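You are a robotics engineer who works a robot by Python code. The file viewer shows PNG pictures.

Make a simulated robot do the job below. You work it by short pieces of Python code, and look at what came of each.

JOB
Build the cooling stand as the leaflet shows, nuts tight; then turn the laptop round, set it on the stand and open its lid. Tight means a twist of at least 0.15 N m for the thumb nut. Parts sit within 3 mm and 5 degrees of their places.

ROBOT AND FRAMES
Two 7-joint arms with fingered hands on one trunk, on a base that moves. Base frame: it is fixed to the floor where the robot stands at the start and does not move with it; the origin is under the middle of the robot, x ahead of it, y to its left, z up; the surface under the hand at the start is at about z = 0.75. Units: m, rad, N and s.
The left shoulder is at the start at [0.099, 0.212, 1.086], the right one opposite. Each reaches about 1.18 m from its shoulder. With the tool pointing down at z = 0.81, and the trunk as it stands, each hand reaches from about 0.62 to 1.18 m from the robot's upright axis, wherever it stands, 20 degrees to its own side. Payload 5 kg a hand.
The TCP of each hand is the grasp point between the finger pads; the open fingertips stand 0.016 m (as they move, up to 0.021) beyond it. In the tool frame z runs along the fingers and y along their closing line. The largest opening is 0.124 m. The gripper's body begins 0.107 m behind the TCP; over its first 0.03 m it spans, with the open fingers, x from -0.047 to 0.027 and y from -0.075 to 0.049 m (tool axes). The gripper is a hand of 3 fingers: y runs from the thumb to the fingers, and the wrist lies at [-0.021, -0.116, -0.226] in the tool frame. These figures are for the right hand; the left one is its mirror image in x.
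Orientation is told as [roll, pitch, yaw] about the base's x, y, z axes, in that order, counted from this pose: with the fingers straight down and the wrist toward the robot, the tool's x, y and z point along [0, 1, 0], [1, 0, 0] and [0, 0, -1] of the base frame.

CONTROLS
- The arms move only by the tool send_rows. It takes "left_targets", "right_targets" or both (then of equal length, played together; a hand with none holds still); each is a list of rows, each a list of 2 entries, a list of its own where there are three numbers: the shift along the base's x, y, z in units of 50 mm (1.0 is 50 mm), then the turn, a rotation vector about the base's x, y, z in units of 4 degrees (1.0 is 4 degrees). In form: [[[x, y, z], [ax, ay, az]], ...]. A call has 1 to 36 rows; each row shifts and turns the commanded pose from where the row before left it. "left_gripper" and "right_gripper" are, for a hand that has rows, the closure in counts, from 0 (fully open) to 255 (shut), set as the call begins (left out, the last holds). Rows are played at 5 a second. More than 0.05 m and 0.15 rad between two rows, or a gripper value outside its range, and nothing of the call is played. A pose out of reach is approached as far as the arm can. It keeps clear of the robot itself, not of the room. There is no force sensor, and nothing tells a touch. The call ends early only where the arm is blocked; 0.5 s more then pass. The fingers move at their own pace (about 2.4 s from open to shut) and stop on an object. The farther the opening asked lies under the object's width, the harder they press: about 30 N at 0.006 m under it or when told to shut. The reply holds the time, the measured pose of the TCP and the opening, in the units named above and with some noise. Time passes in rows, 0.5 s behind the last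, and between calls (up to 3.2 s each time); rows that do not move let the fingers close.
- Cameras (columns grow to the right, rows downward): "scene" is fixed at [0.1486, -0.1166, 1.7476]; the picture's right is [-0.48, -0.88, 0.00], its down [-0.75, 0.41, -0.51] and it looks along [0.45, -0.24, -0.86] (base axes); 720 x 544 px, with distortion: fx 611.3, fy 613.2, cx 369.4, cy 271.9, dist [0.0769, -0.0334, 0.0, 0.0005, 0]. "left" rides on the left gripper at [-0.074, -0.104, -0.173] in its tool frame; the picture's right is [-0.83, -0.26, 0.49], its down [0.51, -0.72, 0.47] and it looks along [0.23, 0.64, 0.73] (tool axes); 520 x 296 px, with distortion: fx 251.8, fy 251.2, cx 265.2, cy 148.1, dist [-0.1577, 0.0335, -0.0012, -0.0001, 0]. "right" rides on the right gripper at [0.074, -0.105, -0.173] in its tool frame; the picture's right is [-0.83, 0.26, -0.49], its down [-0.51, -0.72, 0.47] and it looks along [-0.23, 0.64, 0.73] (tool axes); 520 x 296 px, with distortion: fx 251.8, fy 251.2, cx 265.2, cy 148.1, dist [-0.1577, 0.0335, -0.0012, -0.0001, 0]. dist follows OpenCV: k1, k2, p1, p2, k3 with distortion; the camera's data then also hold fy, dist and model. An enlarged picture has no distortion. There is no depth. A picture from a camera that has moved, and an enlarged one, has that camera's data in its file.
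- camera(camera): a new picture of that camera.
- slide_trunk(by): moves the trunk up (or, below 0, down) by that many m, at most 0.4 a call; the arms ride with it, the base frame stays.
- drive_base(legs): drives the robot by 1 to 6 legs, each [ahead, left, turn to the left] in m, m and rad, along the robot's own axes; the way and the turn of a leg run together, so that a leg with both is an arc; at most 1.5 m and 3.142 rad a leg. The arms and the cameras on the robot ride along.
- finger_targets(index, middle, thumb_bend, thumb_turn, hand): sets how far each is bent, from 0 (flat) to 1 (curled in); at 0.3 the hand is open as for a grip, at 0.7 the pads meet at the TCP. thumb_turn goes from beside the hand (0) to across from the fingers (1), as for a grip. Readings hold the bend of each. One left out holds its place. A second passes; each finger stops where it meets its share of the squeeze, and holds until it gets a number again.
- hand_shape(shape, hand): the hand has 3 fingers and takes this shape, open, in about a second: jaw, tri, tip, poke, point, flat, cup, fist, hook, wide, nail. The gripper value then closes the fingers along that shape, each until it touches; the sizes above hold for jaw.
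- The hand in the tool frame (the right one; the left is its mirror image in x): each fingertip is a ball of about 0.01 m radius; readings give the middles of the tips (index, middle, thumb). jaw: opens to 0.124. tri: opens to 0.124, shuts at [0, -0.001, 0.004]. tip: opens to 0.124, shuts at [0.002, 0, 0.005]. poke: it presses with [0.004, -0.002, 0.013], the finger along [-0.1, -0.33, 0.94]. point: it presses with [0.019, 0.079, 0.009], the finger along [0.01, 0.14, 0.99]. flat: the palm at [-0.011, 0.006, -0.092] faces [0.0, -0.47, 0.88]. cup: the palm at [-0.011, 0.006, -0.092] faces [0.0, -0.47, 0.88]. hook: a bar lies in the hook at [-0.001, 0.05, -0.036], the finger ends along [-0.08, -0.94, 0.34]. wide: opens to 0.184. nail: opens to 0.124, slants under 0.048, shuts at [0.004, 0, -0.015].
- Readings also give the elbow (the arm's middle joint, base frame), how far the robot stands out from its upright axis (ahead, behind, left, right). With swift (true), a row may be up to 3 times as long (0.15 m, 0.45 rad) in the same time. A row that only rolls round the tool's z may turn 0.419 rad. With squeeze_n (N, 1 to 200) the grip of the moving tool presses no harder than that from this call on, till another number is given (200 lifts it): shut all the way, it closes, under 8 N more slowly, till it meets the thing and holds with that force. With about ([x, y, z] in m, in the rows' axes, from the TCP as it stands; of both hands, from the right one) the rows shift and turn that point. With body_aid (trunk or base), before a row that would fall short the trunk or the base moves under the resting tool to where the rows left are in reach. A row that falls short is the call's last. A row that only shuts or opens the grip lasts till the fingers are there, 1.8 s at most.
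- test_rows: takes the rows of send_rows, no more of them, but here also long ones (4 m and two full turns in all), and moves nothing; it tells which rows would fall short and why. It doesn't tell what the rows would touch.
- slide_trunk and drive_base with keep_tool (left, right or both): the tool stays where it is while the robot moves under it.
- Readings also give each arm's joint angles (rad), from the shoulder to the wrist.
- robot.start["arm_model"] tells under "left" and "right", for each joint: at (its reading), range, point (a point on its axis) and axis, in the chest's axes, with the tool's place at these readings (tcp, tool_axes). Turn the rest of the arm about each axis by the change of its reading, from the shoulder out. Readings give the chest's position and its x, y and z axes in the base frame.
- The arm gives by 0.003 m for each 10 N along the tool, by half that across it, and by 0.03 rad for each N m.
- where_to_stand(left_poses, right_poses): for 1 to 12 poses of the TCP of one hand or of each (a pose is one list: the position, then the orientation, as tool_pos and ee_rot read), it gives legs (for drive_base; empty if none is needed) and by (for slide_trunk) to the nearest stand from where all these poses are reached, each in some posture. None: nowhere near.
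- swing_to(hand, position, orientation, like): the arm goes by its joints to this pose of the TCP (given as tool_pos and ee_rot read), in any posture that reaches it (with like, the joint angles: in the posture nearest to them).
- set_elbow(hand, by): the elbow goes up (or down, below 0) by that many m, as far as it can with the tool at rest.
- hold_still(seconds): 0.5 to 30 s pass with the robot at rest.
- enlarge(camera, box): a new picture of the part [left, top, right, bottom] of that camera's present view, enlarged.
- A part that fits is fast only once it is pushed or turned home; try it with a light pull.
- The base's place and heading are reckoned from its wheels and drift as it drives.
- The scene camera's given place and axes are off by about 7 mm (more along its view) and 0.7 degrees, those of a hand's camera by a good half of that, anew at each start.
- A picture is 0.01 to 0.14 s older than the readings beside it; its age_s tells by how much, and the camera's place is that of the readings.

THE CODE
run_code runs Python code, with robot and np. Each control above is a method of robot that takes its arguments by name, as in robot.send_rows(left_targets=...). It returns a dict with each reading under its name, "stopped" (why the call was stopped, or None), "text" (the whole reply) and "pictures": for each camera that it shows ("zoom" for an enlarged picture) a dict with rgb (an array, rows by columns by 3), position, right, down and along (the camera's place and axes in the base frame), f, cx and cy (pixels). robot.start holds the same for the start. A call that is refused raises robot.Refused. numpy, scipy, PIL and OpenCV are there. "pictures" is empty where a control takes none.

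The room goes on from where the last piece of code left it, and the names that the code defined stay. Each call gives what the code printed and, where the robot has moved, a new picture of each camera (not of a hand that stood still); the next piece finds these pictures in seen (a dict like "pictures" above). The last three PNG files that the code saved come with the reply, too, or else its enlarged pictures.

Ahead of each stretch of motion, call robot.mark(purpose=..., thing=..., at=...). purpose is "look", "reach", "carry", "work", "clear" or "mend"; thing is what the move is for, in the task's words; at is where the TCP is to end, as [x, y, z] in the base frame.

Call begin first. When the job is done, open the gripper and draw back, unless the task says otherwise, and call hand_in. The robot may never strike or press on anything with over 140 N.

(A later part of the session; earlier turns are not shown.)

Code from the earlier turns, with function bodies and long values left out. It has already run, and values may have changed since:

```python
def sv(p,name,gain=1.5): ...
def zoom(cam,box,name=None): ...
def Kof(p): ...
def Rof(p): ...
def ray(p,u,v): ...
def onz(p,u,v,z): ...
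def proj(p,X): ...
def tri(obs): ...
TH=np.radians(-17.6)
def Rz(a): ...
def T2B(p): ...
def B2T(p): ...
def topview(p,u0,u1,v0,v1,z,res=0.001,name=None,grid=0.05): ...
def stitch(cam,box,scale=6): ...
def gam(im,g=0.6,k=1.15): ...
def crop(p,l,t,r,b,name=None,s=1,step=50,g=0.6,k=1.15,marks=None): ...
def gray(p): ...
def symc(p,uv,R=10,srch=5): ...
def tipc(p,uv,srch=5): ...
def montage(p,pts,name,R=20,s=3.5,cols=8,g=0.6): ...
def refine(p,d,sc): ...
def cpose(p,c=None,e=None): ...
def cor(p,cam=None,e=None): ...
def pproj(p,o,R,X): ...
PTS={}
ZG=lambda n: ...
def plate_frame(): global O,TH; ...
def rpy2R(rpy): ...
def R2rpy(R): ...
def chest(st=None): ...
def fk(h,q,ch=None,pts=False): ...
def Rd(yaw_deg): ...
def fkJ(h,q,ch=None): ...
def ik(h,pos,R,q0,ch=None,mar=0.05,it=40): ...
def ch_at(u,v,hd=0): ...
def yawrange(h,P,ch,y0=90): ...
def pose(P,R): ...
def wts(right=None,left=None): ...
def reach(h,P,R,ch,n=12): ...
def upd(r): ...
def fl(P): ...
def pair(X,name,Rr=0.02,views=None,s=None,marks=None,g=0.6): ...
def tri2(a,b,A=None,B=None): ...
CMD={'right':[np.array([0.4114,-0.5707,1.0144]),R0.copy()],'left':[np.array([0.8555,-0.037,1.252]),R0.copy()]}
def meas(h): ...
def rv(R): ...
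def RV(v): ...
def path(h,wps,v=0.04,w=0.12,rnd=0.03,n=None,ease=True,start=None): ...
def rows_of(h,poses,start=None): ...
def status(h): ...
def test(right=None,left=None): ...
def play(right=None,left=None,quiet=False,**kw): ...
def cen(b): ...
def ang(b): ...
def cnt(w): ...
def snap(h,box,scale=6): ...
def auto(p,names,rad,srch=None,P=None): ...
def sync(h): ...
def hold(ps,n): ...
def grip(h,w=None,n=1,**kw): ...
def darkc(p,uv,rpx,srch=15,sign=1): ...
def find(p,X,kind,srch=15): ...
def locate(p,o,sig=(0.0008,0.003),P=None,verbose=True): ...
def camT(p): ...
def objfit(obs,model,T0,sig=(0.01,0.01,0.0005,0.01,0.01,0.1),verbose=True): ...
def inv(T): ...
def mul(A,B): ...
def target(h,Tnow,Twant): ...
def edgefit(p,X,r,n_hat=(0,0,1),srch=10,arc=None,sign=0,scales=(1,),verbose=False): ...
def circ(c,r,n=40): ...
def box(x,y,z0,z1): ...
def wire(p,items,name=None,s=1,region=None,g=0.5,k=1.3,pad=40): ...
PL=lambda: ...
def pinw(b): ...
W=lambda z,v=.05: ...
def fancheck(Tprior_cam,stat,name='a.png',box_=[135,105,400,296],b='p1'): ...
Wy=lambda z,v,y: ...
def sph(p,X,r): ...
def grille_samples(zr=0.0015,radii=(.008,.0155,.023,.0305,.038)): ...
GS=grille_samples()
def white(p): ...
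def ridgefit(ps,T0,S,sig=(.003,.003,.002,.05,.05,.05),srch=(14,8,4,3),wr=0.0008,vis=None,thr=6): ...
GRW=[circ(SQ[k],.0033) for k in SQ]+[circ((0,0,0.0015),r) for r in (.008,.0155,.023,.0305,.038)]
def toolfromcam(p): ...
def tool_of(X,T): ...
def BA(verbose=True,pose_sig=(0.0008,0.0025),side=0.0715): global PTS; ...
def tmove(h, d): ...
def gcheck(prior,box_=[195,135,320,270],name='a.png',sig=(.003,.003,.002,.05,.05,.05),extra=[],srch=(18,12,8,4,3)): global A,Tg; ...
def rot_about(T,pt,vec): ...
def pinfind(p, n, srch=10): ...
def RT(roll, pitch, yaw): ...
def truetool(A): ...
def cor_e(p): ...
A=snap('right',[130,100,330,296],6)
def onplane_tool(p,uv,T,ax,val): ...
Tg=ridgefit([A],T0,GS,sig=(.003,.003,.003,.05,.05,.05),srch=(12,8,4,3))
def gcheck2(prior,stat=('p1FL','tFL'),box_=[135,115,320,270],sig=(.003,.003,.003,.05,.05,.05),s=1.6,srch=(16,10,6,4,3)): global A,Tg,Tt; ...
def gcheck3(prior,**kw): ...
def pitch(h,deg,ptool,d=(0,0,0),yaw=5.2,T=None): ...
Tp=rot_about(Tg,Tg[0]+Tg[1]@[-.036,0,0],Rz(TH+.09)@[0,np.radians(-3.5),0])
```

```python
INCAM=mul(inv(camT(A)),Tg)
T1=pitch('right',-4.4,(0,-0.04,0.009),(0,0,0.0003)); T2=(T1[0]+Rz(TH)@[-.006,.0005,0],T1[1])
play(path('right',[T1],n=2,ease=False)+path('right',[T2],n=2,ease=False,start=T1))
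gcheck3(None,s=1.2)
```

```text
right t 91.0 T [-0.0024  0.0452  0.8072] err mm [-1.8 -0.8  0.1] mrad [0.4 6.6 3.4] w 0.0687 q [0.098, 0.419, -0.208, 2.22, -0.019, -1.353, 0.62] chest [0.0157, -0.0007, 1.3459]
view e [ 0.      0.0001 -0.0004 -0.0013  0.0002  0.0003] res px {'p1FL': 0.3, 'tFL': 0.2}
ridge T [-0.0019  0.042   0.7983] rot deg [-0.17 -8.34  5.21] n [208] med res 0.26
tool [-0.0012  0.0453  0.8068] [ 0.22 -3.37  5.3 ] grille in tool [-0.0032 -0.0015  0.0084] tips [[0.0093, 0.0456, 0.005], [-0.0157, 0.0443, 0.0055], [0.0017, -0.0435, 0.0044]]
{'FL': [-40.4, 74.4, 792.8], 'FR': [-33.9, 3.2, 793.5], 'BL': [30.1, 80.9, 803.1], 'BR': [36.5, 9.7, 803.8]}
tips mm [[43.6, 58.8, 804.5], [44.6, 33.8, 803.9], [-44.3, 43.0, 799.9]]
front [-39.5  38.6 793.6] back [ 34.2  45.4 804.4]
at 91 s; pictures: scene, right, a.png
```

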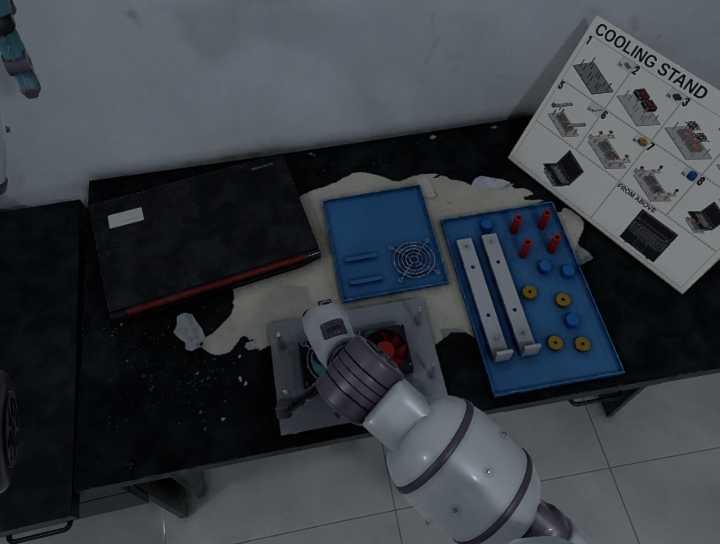

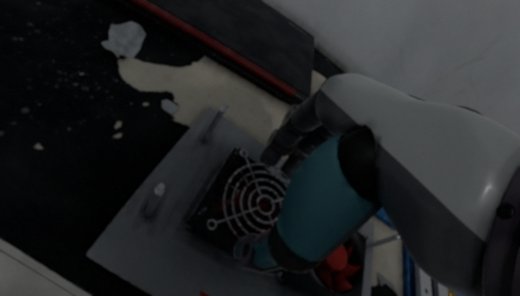

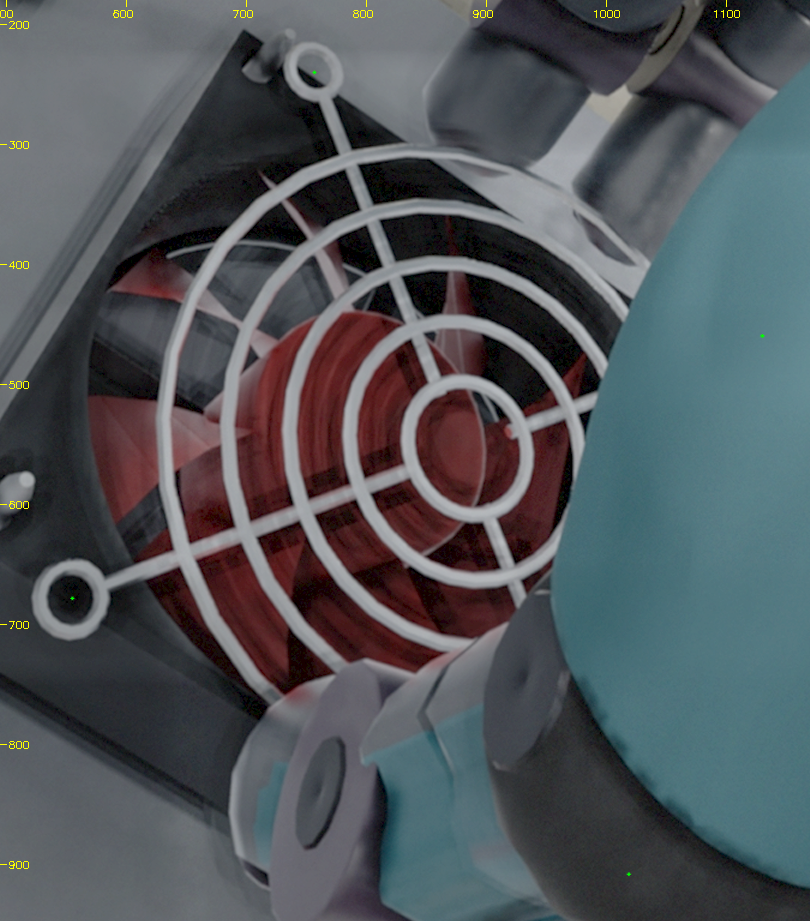

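```python
T1=tmove('right',(-.002,0,0)); T2=pitch('right',-2.8,(0,0.045,0.005),T=T1)
play([T1]+path('right',[T2],n=2,ease=False,start=T1))
gcheck3((Tg[0]+Rz(TH)@[-.002,0,0],Tg[1]),s=1.2)
```

```text
right t 92.1 T [-0.0046  0.0451  0.8037] err mm [-1.9 -0.9 -1.2] mrad [0.4 6.5 0.4] w 0.0698 q [0.066, 0.414, -0.211, 2.227, -0.07, -1.292, 0.635] chest [0.0159, -0.0006, 1.346]
view e [ 0.0007 -0.0008 -0.      0.0003  0.0018  0.0014] res px {'p1FL': 0.4, 'tFL': 0.4}
ridge T [-0.0028  0.0417  0.798 ] rot deg [-0.33 -7.95  6.04] n [204] med res 0.3
tool [-0.0027  0.0456  0.8046] [ 0.43 -6.29  5.19] grille in tool [-0.0039 -0.0012  0.0065] tips [[0.0093, 0.0456, 0.005], [-0.0159, 0.0455, 0.0048], [-0.0005, -0.0459, 0.0031]]
{'FL': [-41.7, 73.5, 792.6], 'FR': [-34.2, 2.4, 793.6], 'BL': [28.7, 81.0, 802.5], 'BR': [36.2, 9.9, 803.4]}
tips mm [[42.2, 59.0, 804.6], [44.3, 33.9, 804.8], [-47.7, 41.0, 796.5]]
front [-40.3  37.7 793.5] back [ 33.4  45.5 803.8]
at 92 s; pictures: scene, a.png
```

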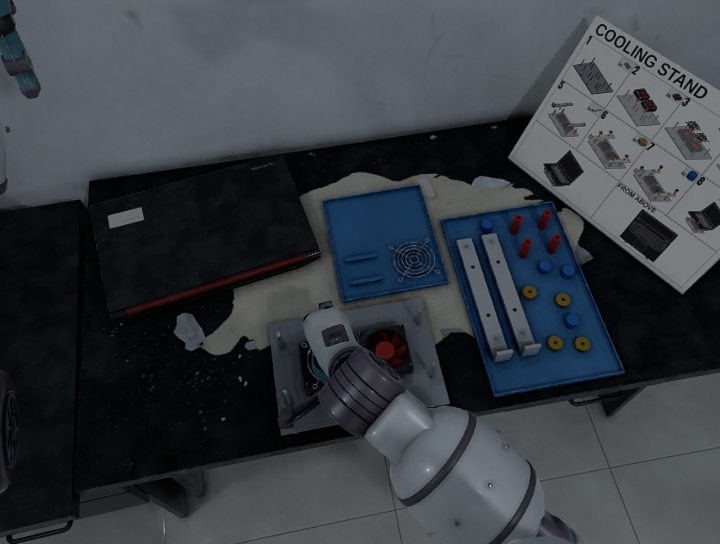

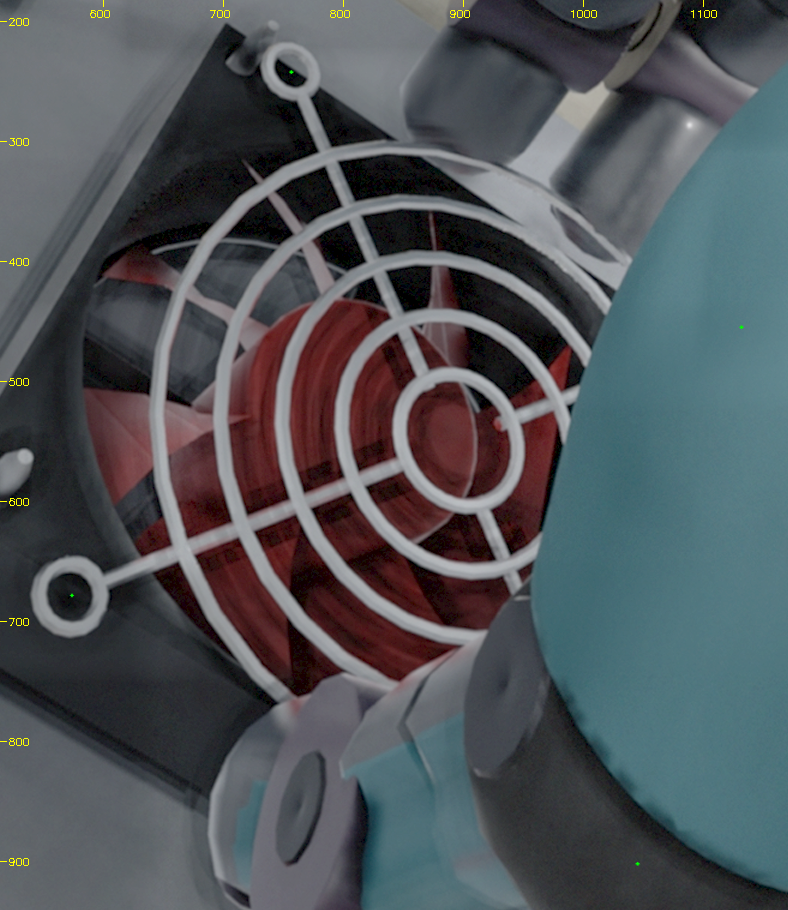

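```python
T2=pitch('right',-2.9,(0,0.045,0.005),(-.0005,0,0))
play(path('right',[T2],n=2,ease=False))
gcheck3(Tg,s=1.2)
```

```text
right t 93.2 T [-0.0046  0.0454  0.8013] err mm [-1.4 -0.5 -1.3] mrad [-2.2  1.9  3. ] w 0.0706 q [0.035, 0.408, -0.215, 2.229, -0.127, -1.225, 0.653] chest [0.0158, -0.0006, 1.346]
view e [-0.0002 -0.0006 -0.0004  0.001  -0.0002  0.0003] res px {'p1FL': 0.2, 'tFL': 0.2}
ridge T [-0.0021  0.0413  0.7977] rot deg [-0.47 -7.13  6.65] n [190] med res 0.26
tool [-0.003   0.0459  0.8018] [ 0.44 -9.32  5.37] grille in tool [-0.0046 -0.0003  0.0041] tips [[0.0078, 0.045, 0.0043], [-0.0159, 0.0455, 0.0048], [0.0005, -0.0459, 0.0043]]
{'FL': [-41.5, 72.7, 792.8], 'FR': [-33.3, 1.7, 793.9], 'BL': [29.0, 81.0, 801.6], 'BR': [37.2, 10.0, 802.7]}
tips mm [[41.2, 57.8, 804.9], [44.0, 34.3, 804.5], [-47.4, 42.2, 790.1]]
front [-39.7  36.9 793.8] back [ 34.   45.6 803. ]
at 93 s; pictures: scene, right, a.png
```

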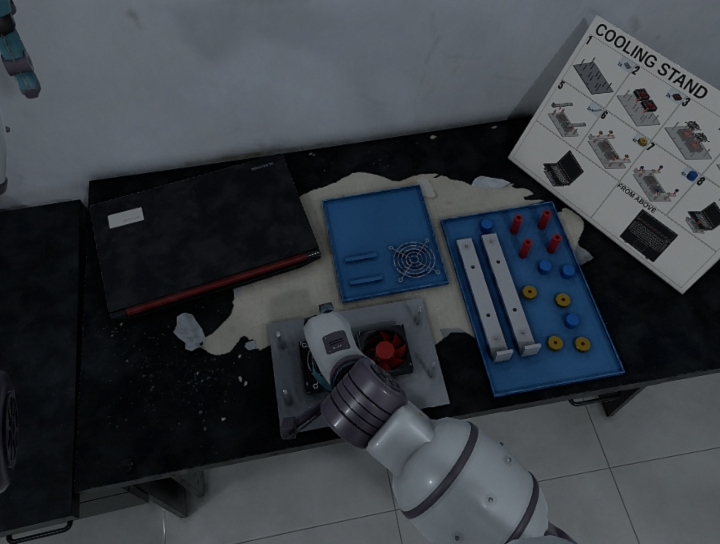

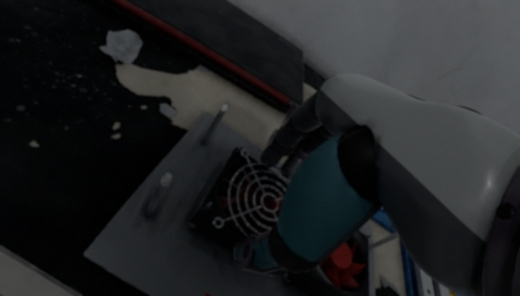

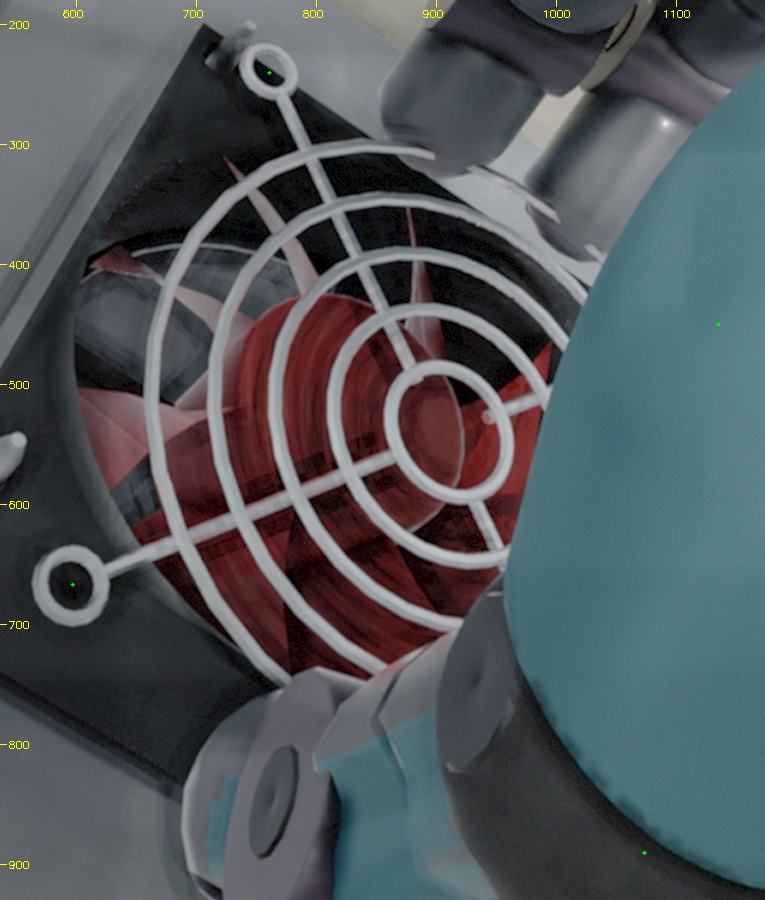

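```python
INCAM=mul(inv(camT(A)),Tg); zp=PTS['p1BL'][2]
Ta=(T2B([-.0025,.0415,zp+.0045]),Rz(TH+np.radians(6.6))); Tb=W(zp+.0035,.05)
robot.mark(purpose='carry',thing='grille',at=fl(target('right',Tg,W(zp-.003,.05))[0]))
a1=target('right',Tg,Ta); a2=target('right',Tg,Tb)
play(hold(path('right',[a1],n=3)+path('right',[a2],n=3,start=a1),1))
gcheck3(None,s=1.2)
```

```text
right t 94.8 T [0.0013 0.0525 0.8082] err mm [ 1.2 -2.1 -0.8] mrad [7.8 4.8 5.1] w 0.0705 q [0.127, 0.358, -0.216, 2.211, -0.091, -1.431, 0.689] chest [0.0163, -0.0008, 1.3456]
view e [-0.0004  0.0025  0.0032  0.0078 -0.0065 -0.0052] res px {'p1FL': 3.3, 'tFL': 2.9}
ridge T [0.0035 0.051  0.8002] rot deg [ 1.07 -0.71  0.67] n [187] med res 0.26
tool [0.0035 0.0555 0.8049] [ 1.31 -2.22 -0.65] grille in tool [-0.0046 -0.0001  0.0046] tips [[0.0078, 0.045, 0.0043], [-0.0159, 0.0455, 0.0048], [-0.0004, -0.0452, 0.0039]]
{'FL': [-32.7, 86.3, 800.4], 'FR': [-31.8, 14.8, 799.1], 'BL': [38.8, 87.1, 801.3], 'BR': [39.7, 15.6, 800.0]}
tips mm [[48.7, 62.9, 802.5], [48.9, 39.2, 801.5], [-41.6, 55.7, 799.3]]
front [-34.5  50.5 800.4] back [ 40.3  51.4 801.4]
at 95 s; pictures: scene, right, a.png
```

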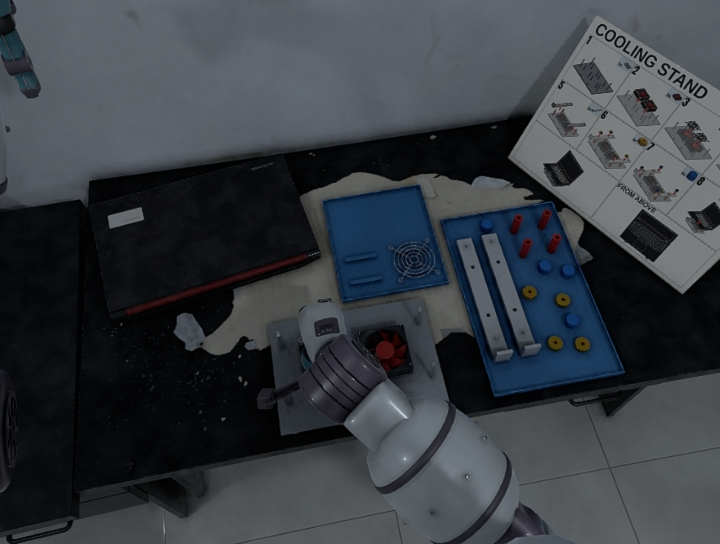

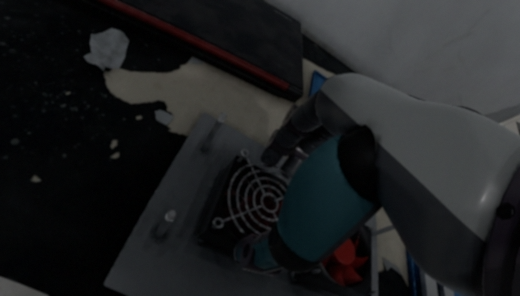

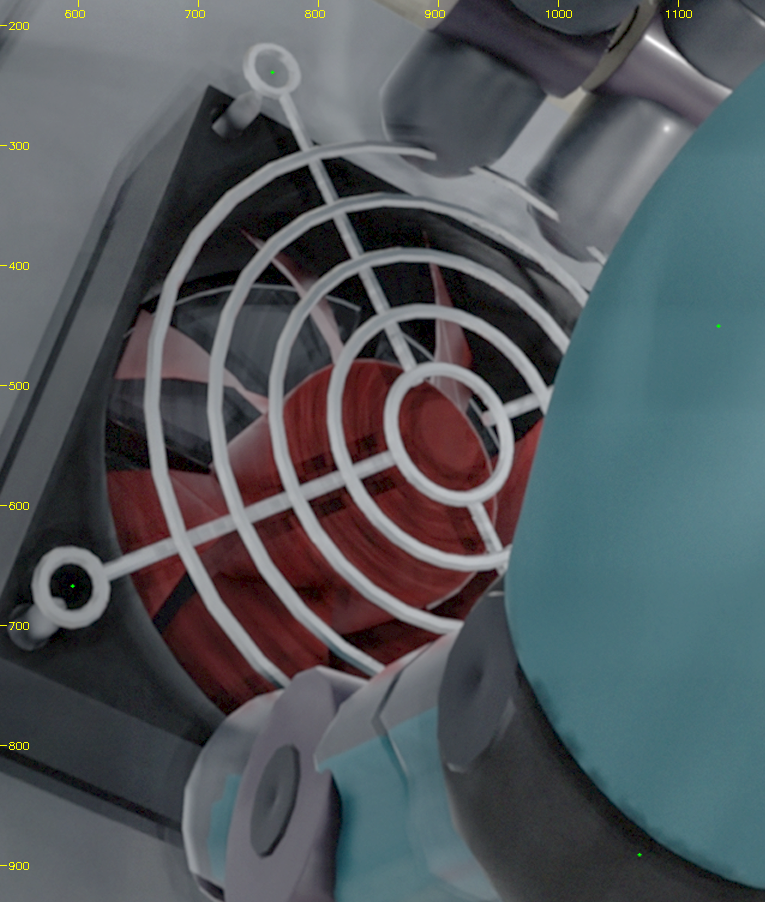

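```python
gcheck3(None,stat=('tFL','tBL','p2FR','p2BR'),box_=[135,95,400,296],s=1.2)
montage(A,{n:proj(cor(A),PTS[n]) for n in ('tFL','tBL','p2FR','p2BR','p1FL','p1BL')},'c.png',30,2.5)
```

```text
view e [-0.      0.0006 -0.0001 -0.0019  0.0011 -0.0016] res px {'tFL': 0.1, 'tBL': 0.4, 'p2FR': 0.5, 'p2BR': 0.8}
ridge T [0.0014 0.0501 0.8035] rot deg [ 0.78 -0.54  0.07] n [189] med res 0.26
tool [0.0013 0.0547 0.8083] [ 0.99 -2.02 -1.27] grille in tool [-0.0047  0.      0.0048] tips [[0.0078, 0.045, 0.0043], [-0.0159, 0.0455, 0.0048], [-0.0004, -0.0452, 0.0039]]
{'FL': [-34.4, 85.8, 803.6], 'FR': [-34.3, 14.3, 802.6], 'BL': [37.1, 85.9, 804.3], 'BR': [37.2, 14.4, 803.3]}
tips mm [[46.6, 61.6, 805.8], [46.6, 37.9, 804.9], [-43.7, 55.4, 802.9]]
front [-36.6  50.1 803.9] back [ 38.2  50.2 804.6]
at 95 s; pictures: a.png, c.png
```

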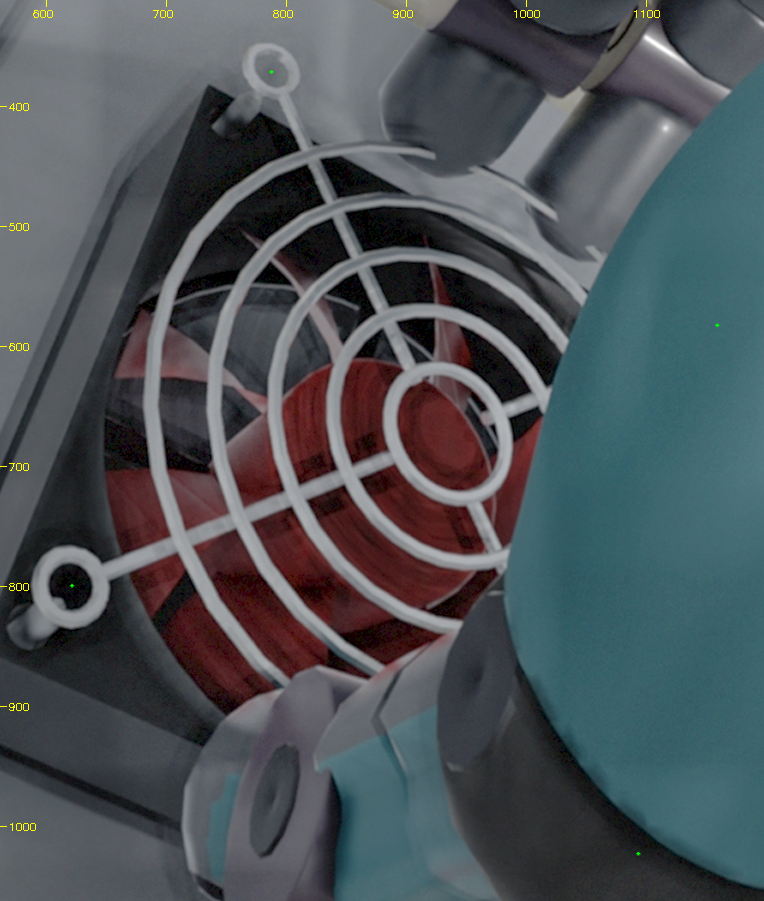

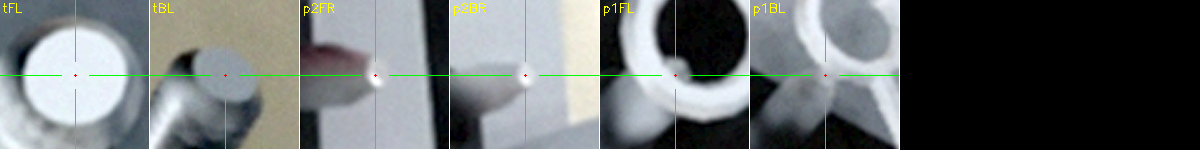

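```python
INCAM=mul(inv(camT(A)),Tg)
a1=target('right',Tg,W(zp+.002,.05)); a2=target('right',Tg,W(zp-.004,.05))
play(hold([a1]+path('right',[a2],n=2,ease=False,start=a1),1))
gcheck3(None,stat=('tFL','tBL','p2FR','p2BR'),box_=[135,95,400,296],s=1.2)
```

```text
right t 95.6 T [-0.0003  0.0533  0.8023] err mm [ 0.9 -1.3  0.3] mrad [ 1.4 -5.2  4.6] w 0.0706 q [0.126, 0.354, -0.227, 2.201, -0.112, -1.429, 0.688] chest [0.0157, -0.0006, 1.3457]
view e [-0.     -0.     -0.0001 -0.0016  0.0012 -0.0016] res px {'tFL': 0.2, 'tBL': 0.3, 'p2FR': 0.4, 'p2BR': 0.6}
ridge T [-0.      0.0496  0.7979] rot deg [-0.94 -0.54 -0.  ] n [195] med res 0.29
tool [-0.0001  0.0543  0.8025] [-0.05 -2.09 -1.23] grille in tool [-0.0047  0.      0.0047] tips [[0.0078, 0.045, 0.0043], [-0.0168, 0.0462, 0.0054], [-0.0004, -0.0452, 0.0039]]
{'FL': [-35.8, 85.4, 796.9], 'FR': [-35.8, 13.9, 798.1], 'BL': [35.7, 85.4, 797.6], 'BR': [35.7, 13.9, 798.8]}
tips mm [[45.2, 61.2, 799.9], [45.9, 36.5, 798.8], [-45.1, 54.9, 797.0]]
front [-38.   49.6 798.3] back [ 36.8  49.6 799. ]
at 96 s; pictures: scene, right, a.png
```

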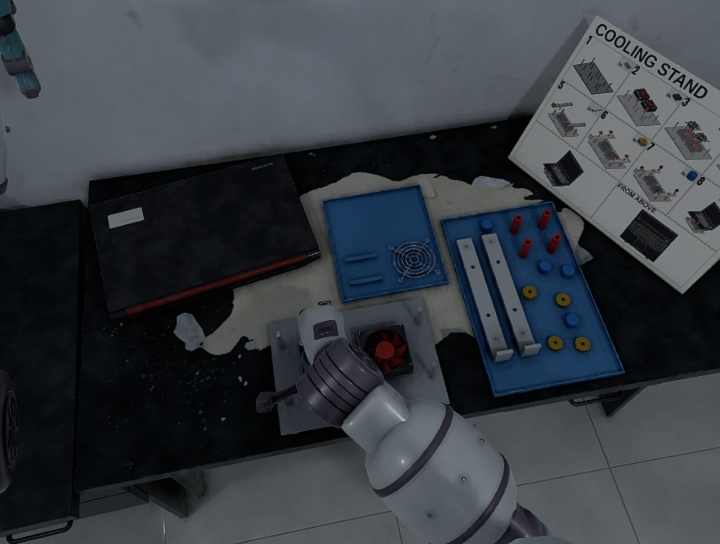

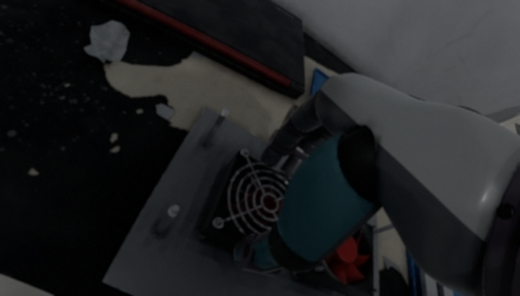

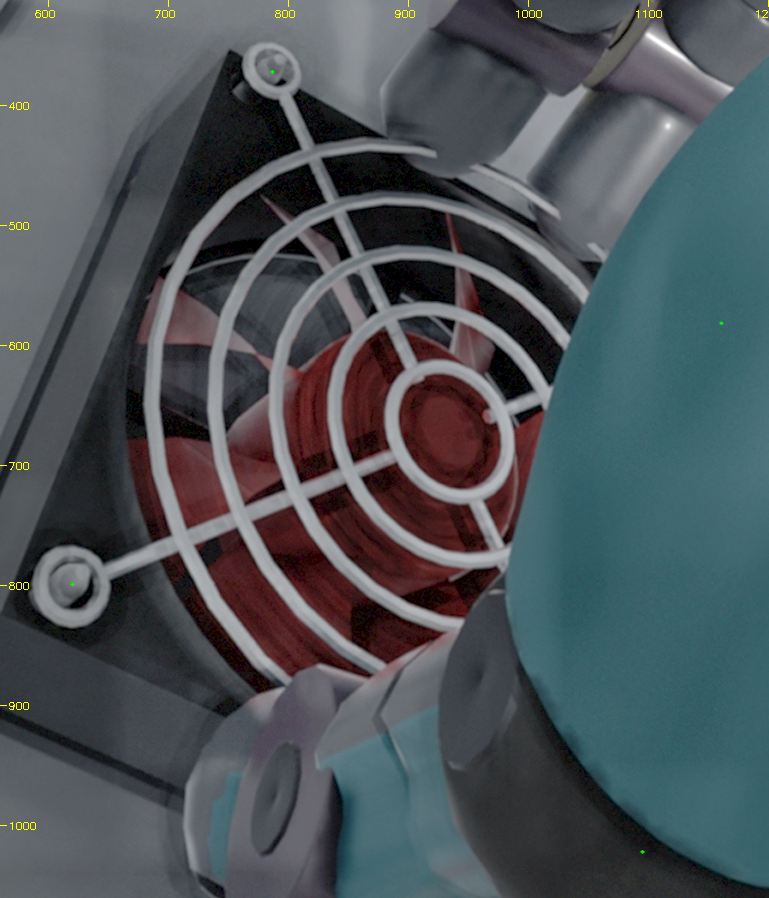

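```python
play([tmove('right',(0,0.0003,-.002))],quiet=True)
robot.mark(purpose='clear',thing='grille',at=fl(CMD['right'][0]+[0,0,0.04]))
grip('right',0.084,n=1,squeeze_n=200)
gcheck3(W(0.7925,.05),stat=('tFL','tBL','p2FR','p2BR'),box_=[135,95,400,296],s=1.2)
S2=snap('scene',[385,230,455,290],6)
Tg2=ridgefit([S2],(cen('g2')+Rz(TH)@[-.001,0,0],Rz(TH+np.radians(ang('g2')))),GS,sig=(.005,.005,.0003,.005,.005,.05),srch=(24,16,10,6,4,3))
wire(S2,[(Tg2,GRW,(0,255,0))],'b.png',2,pad=60);
```

```text
right t 97.5 T [-0.001   0.0534  0.7987] err mm [ 0.1 -1.5 -1.3] mrad [ 4.5 -3.2  7.7] w 0.0853 q [0.124, 0.354, -0.227, 2.196, -0.112, -1.424, 0.689] chest [0.0162, -0.0007, 1.3455]
tips [[0.0082, 0.0525, 0.0052], [-0.0154, 0.0521, 0.0051], [0.0004, -0.0528, 0.0042]] bend [0.43, 0.43, 0.43, 0.99]
view e [-0.0001 -0.0003 -0.0008 -0.0002  0.0022 -0.0023] res px {'tFL': 0.2, 'tBL': 0.3, 'p2FR': 0.7, 'p2BR': 0.9}
ridge T [0.0006 0.0494 0.7927] rot deg [-0.41  0.06  0.49] n [194] med res 0.28
tool [-0.0002  0.0544  0.7989] [-0.05 -1.97 -1.26] grille in tool [-0.005   0.0007  0.0062] tips [[0.0082, 0.0525, 0.0052], [-0.0154, 0.0521, 0.0051], [0.0004, -0.0528, 0.0042]]
{'FL': [-35.5, 84.8, 792.5], 'FR': [-34.8, 13.3, 793.0], 'BL': [36.0, 85.5, 792.4], 'BR': [36.7, 14.0, 792.9]}
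tips mm [[52.6, 61.4, 795.5], [51.6, 37.8, 795.6], [-52.9, 55.9, 792.9]]
front [-37.4  49.1 793.5] back [ 37.4  49.7 793.4]
ridge T [ 0.1785 -0.1429  0.7613] rot deg [0.15 0.15 2.63] n [324] med res 0.13
at 97 s; pictures: scene, right, a.png, b.png
```

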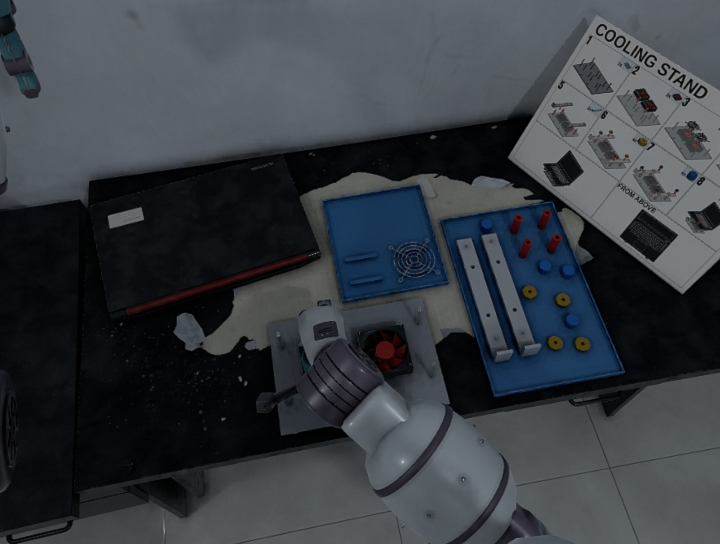

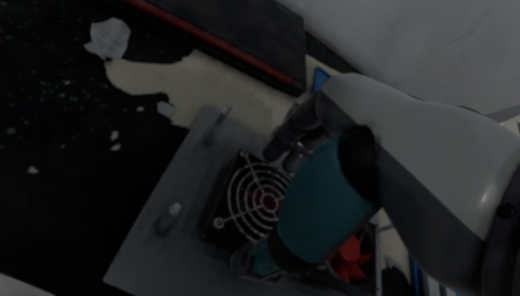

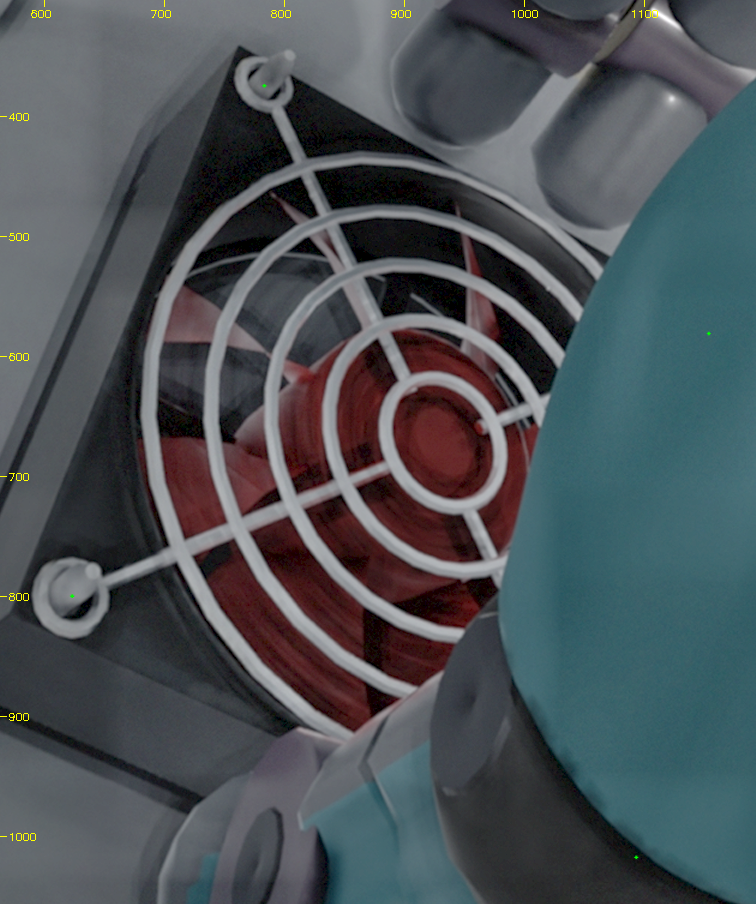

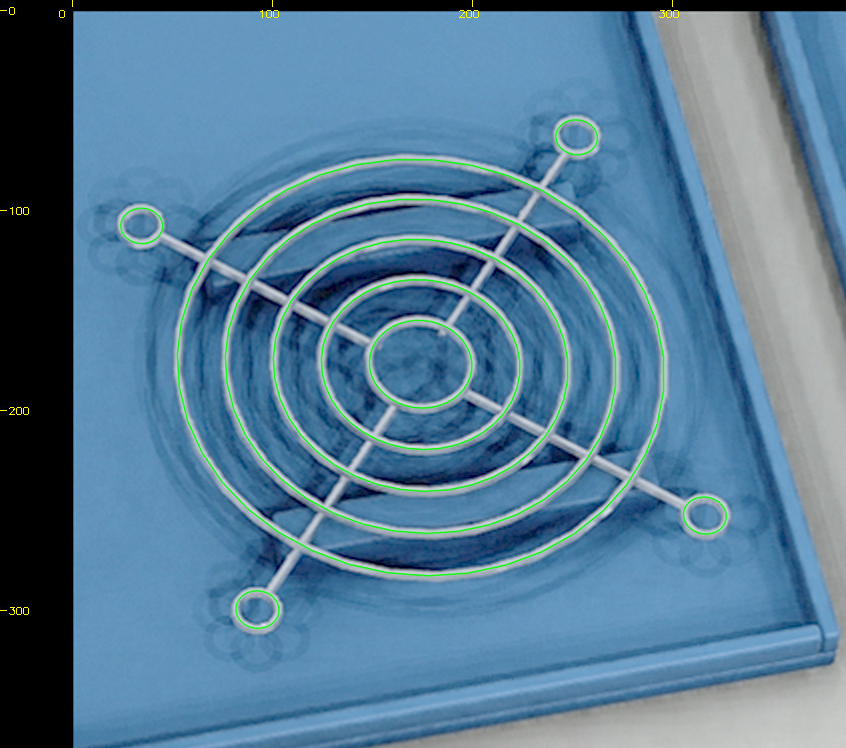

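```python
Tg2=(T2B([.1774,-.1425,PTS['g1FL'][2]]),Rz(TH+np.radians(2.63)))
Rg=Rd(2.63); G=Tg2[0]+Rg@[0.0035,-0.0002,-0.019]
robot.mark(purpose='reach',thing='grille',at=fl(G-[0,0,0.006]))
sync('right'); P0,Ra=CMD['right']
play(path('right',[(P0+[0,0,0.035],Ra)],v=0.025,ease=False),quiet=True)
play(hold(path('right',[(G+[0,0,0.055],Rg),(G,Rg)],rnd=0.025),2),right_gripper=cnt(0.062))
gcheck3(Tg2,stat=(),s=1.2,box_=[180,125,330,296],sig=(.003,.003,.0003,.01,.01,.05))
```

```text
right t 100.9 T [ 0.1771 -0.1385  0.7815] err mm [ 0.   0.5 -0.7] mrad [ 2.   1.1 -6.8] w 0.0617 q [0.283, 0.576, 0.04, 1.782, 0.368, -1.182, 0.37] chest [0.016, -0.0008, 1.3458]
ridge T [ 0.1777 -0.1423  0.7629] rot deg [-0.14  0.08  2.64] n [220] med res 0.26
tool [ 0.1776 -0.1374  0.7824] [ 0.1  -0.02  2.31] grille in tool [-0.0049 -0.0001  0.0195] tips [[0.008, 0.04, 0.0046], [-0.0144, 0.041, 0.0049], [-0.0001, -0.0423, 0.0044]]
{'FL': [140.3, -108.2, 762.9], 'FR': [143.6, -179.6, 763.1], 'BL': [211.8, -104.9, 762.8], 'BR': [215.1, -176.3, 763.0]}
tips mm [[217.2, -127.8, 777.9], [219.2, -150.1, 777.5], [135.3, -139.2, 778.0]]
front [ 139.7 -144.   763.7] back [ 214.5 -140.6  763.6]
at 101 s; pictures: scene, right, a.png
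```

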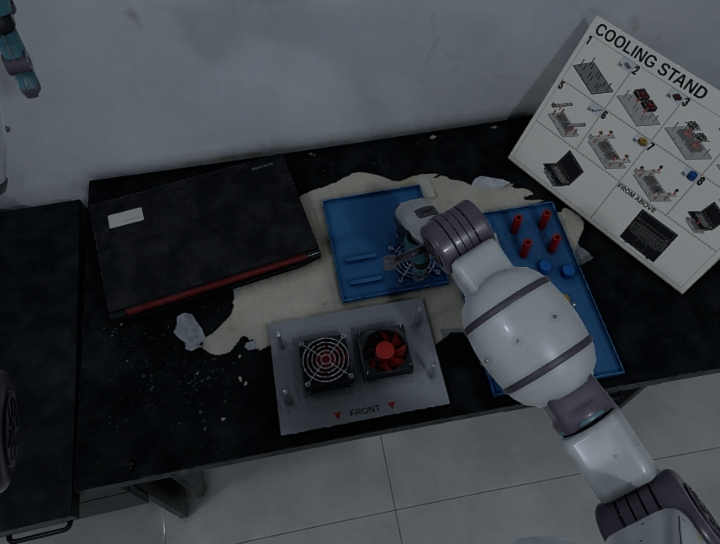

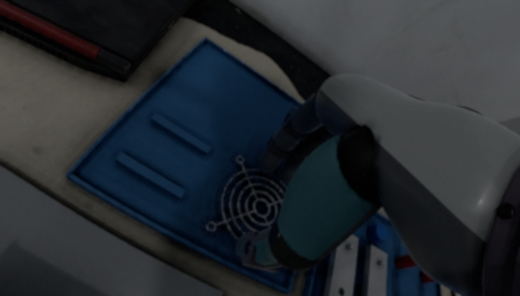

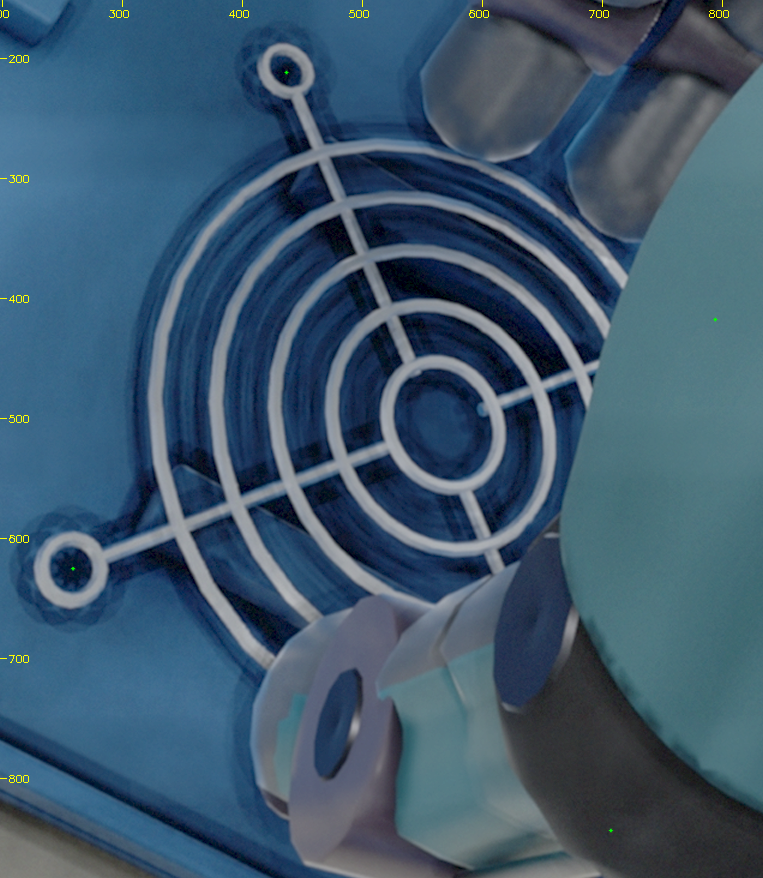

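```python
play(hold(path('right',[tmove('right',(0.0008,-.001,-.0085))],v=0.004,ease=False),1))
gcheck3(Tg,stat=(),s=1.2,box_=[190,135,320,270],sig=(.003,.003,.0005,.02,.02,.05))
```

```text
right t 102.2 T [ 0.1779 -0.1386  0.7763] err mm [0.1 1.4 2.6] mrad [ 1.  -1.  -6.8] w 0.0626 q [0.283, 0.572, 0.038, 1.772, 0.363, -1.166, 0.368] chest [0.0156, -0.0003, 1.3458]
ridge T [ 0.1778 -0.1422  0.7617] rot deg [-0.13  0.    2.68] n [211] med res 0.26
tool [ 0.1784 -0.1379  0.7757] [ 0.07 -0.24  2.28] grille in tool [-0.0043 -0.0009  0.0139] tips [[0.0091, 0.0416, 0.0049], [-0.0144, 0.041, 0.0049], [-0.0001, -0.0423, 0.0044]]
{'FL': [140.4, -108.2, 761.7], 'FR': [143.7, -179.6, 761.8], 'BL': [211.8, -104.8, 761.7], 'BR': [215.2, -176.3, 761.8]}
tips mm [[219.7, -127.1, 771.0], [220.0, -150.6, 770.9], [136.2, -139.7, 771.1]]
front [ 139.8 -144.   762.5] back [ 214.5 -140.5  762.5]
at 102 s; pictures: scene, right, a.png
```

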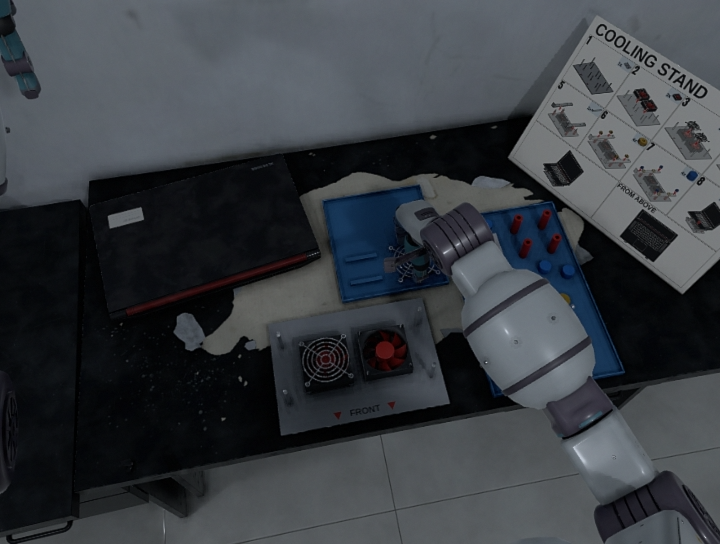

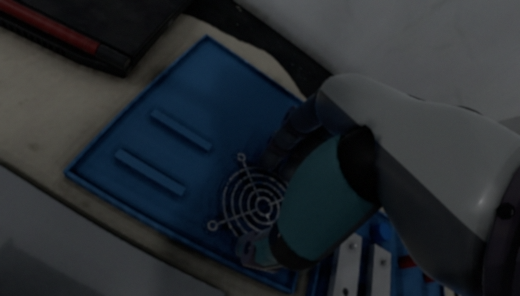

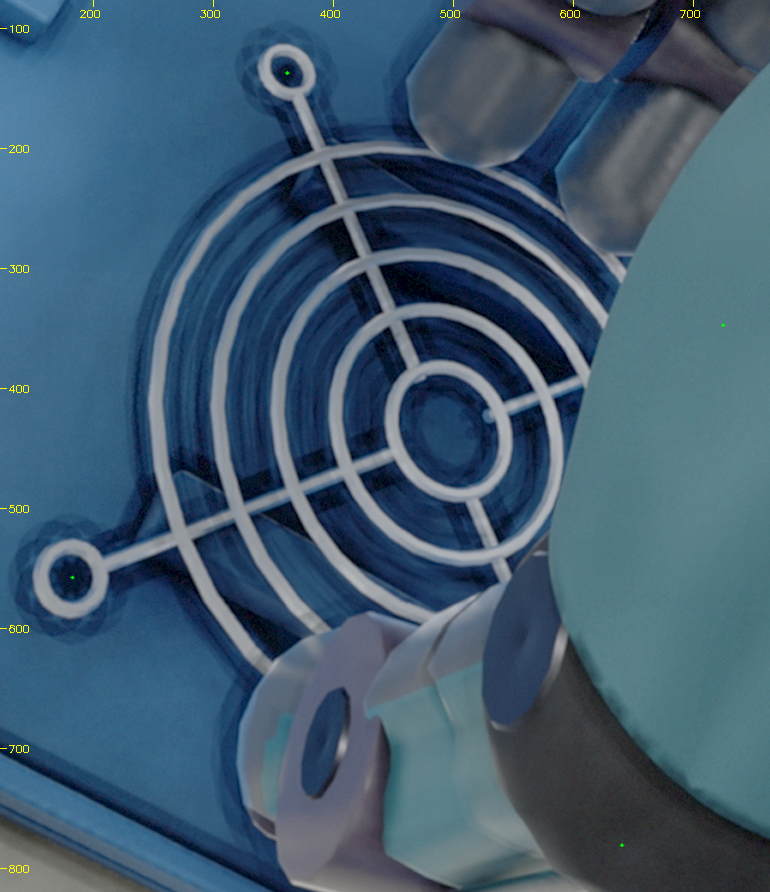

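```python
play([tmove('right',(0,0,.0022))],quiet=True)
grip('right',0.025,n=5,squeeze_n=6)
gcheck3(Tg,stat=(),s=1.2,box_=[190,135,320,270],sig=(.003,.003,.001,.03,.03,.05))
```

```text
right t 104.0 T [ 0.1789 -0.1389  0.7764] err mm [1.  1.2 0.5] mrad [ 2.2 -3.9 -8.8] w 0.0525 q [0.283, 0.572, 0.04, 1.773, 0.363, -1.166, 0.37] chest [0.0157, -0.0004, 1.3457]
tips [[0.0073, 0.0344, 0.005], [-0.0148, 0.0383, 0.0052], [0.0, -0.0368, 0.0031]] bend [0.54, 0.51, 0.53, 1.0]
ridge T [ 0.1776 -0.1425  0.7621] rot deg [ 0.05 -0.01  2.87] n [210] med res 0.48
tool [ 0.1793 -0.1381  0.7776] [ 0.3  -0.43  2.21] grille in tool [-0.0045 -0.0019  0.0155] tips [[0.0073, 0.0344, 0.005], [-0.0148, 0.0383, 0.0052], [0.0, -0.0368, 0.0031]]
{'FL': [140.2, -108.6, 762.2], 'FR': [143.7, -180.0, 762.1], 'BL': [211.6, -105.0, 762.2], 'BR': [215.1, -176.4, 762.1]}
tips mm [[213.4, -129.4, 772.9], [218.1, -151.3, 772.7], [142.5, -139.5, 774.3]]
front [ 139.7 -144.4  762.9] back [ 214.4 -140.7  762.9]
at 104 s; pictures: scene, right, a.png
```

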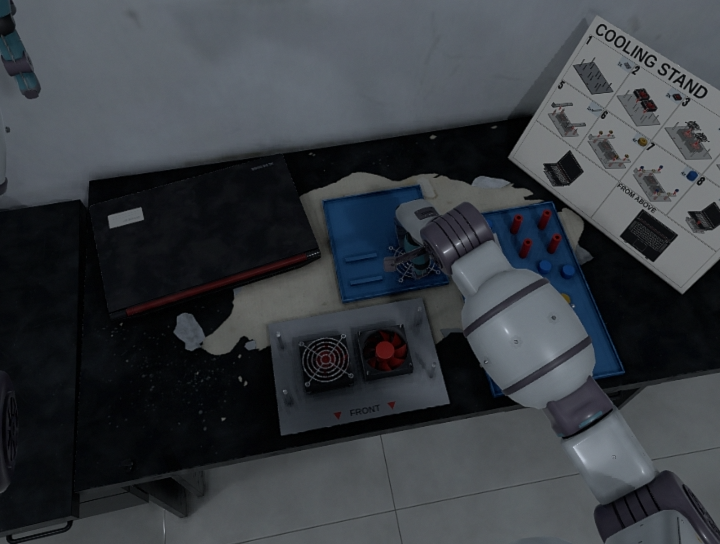

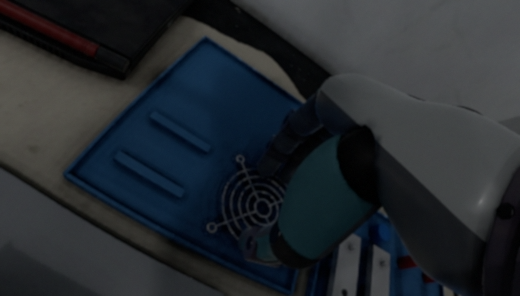

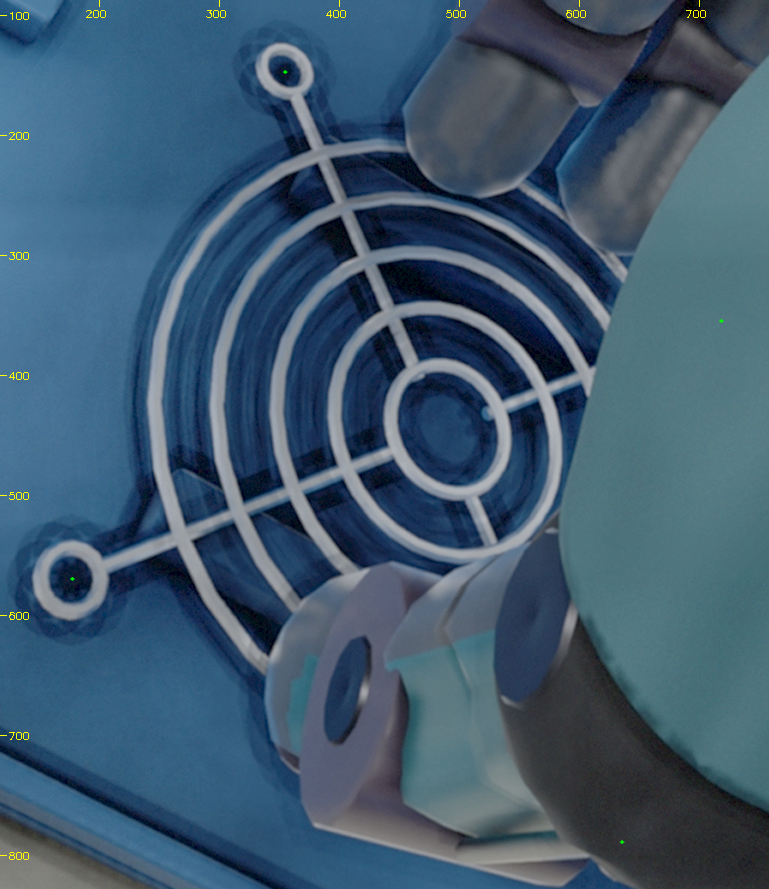

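```python
grip('right',0.025,n=3,squeeze_n=10)
gcheck3(Tg,stat=(),s=1.2,box_=[190,135,320,270],sig=(.003,.003,.001,.03,.03,.05))
```

```text
right t 104.7 T [ 0.1789 -0.1389  0.7763] err mm [1.  1.1 0.4] mrad [ 2.1 -1.9 -9.8] w 0.0531 q [0.283, 0.572, 0.04, 1.773, 0.363, -1.166, 0.37] chest [0.0157, -0.0005, 1.3458]
tips [[0.0073, 0.0344, 0.005], [-0.0148, 0.0383, 0.0052], [0.0, -0.0368, 0.0031]] bend [0.54, 0.51, 0.53, 1.0]
ridge T [ 0.1776 -0.1425  0.762 ] rot deg [ 0.01 -0.05  2.95] n [207] med res 0.28
tool [ 0.1792 -0.1381  0.7775] [ 0.3  -0.4   2.21] grille in tool [-0.0044 -0.0019  0.0154] tips [[0.0073, 0.0344, 0.005], [-0.0148, 0.0383, 0.0052], [0.0, -0.0368, 0.0031]]
{'FL': [140.1, -108.6, 762.0], 'FR': [143.7, -180.0, 762.0], 'BL': [211.5, -104.9, 762.0], 'BR': [215.1, -176.4, 762.0]}
tips mm [[213.3, -129.5, 772.8], [218.1, -151.4, 772.5], [142.5, -139.5, 774.1]]
front [ 139.7 -144.4  762.7] back [ 214.4 -140.6  762.8]
at 105 s; pictures: scene, a.png
```

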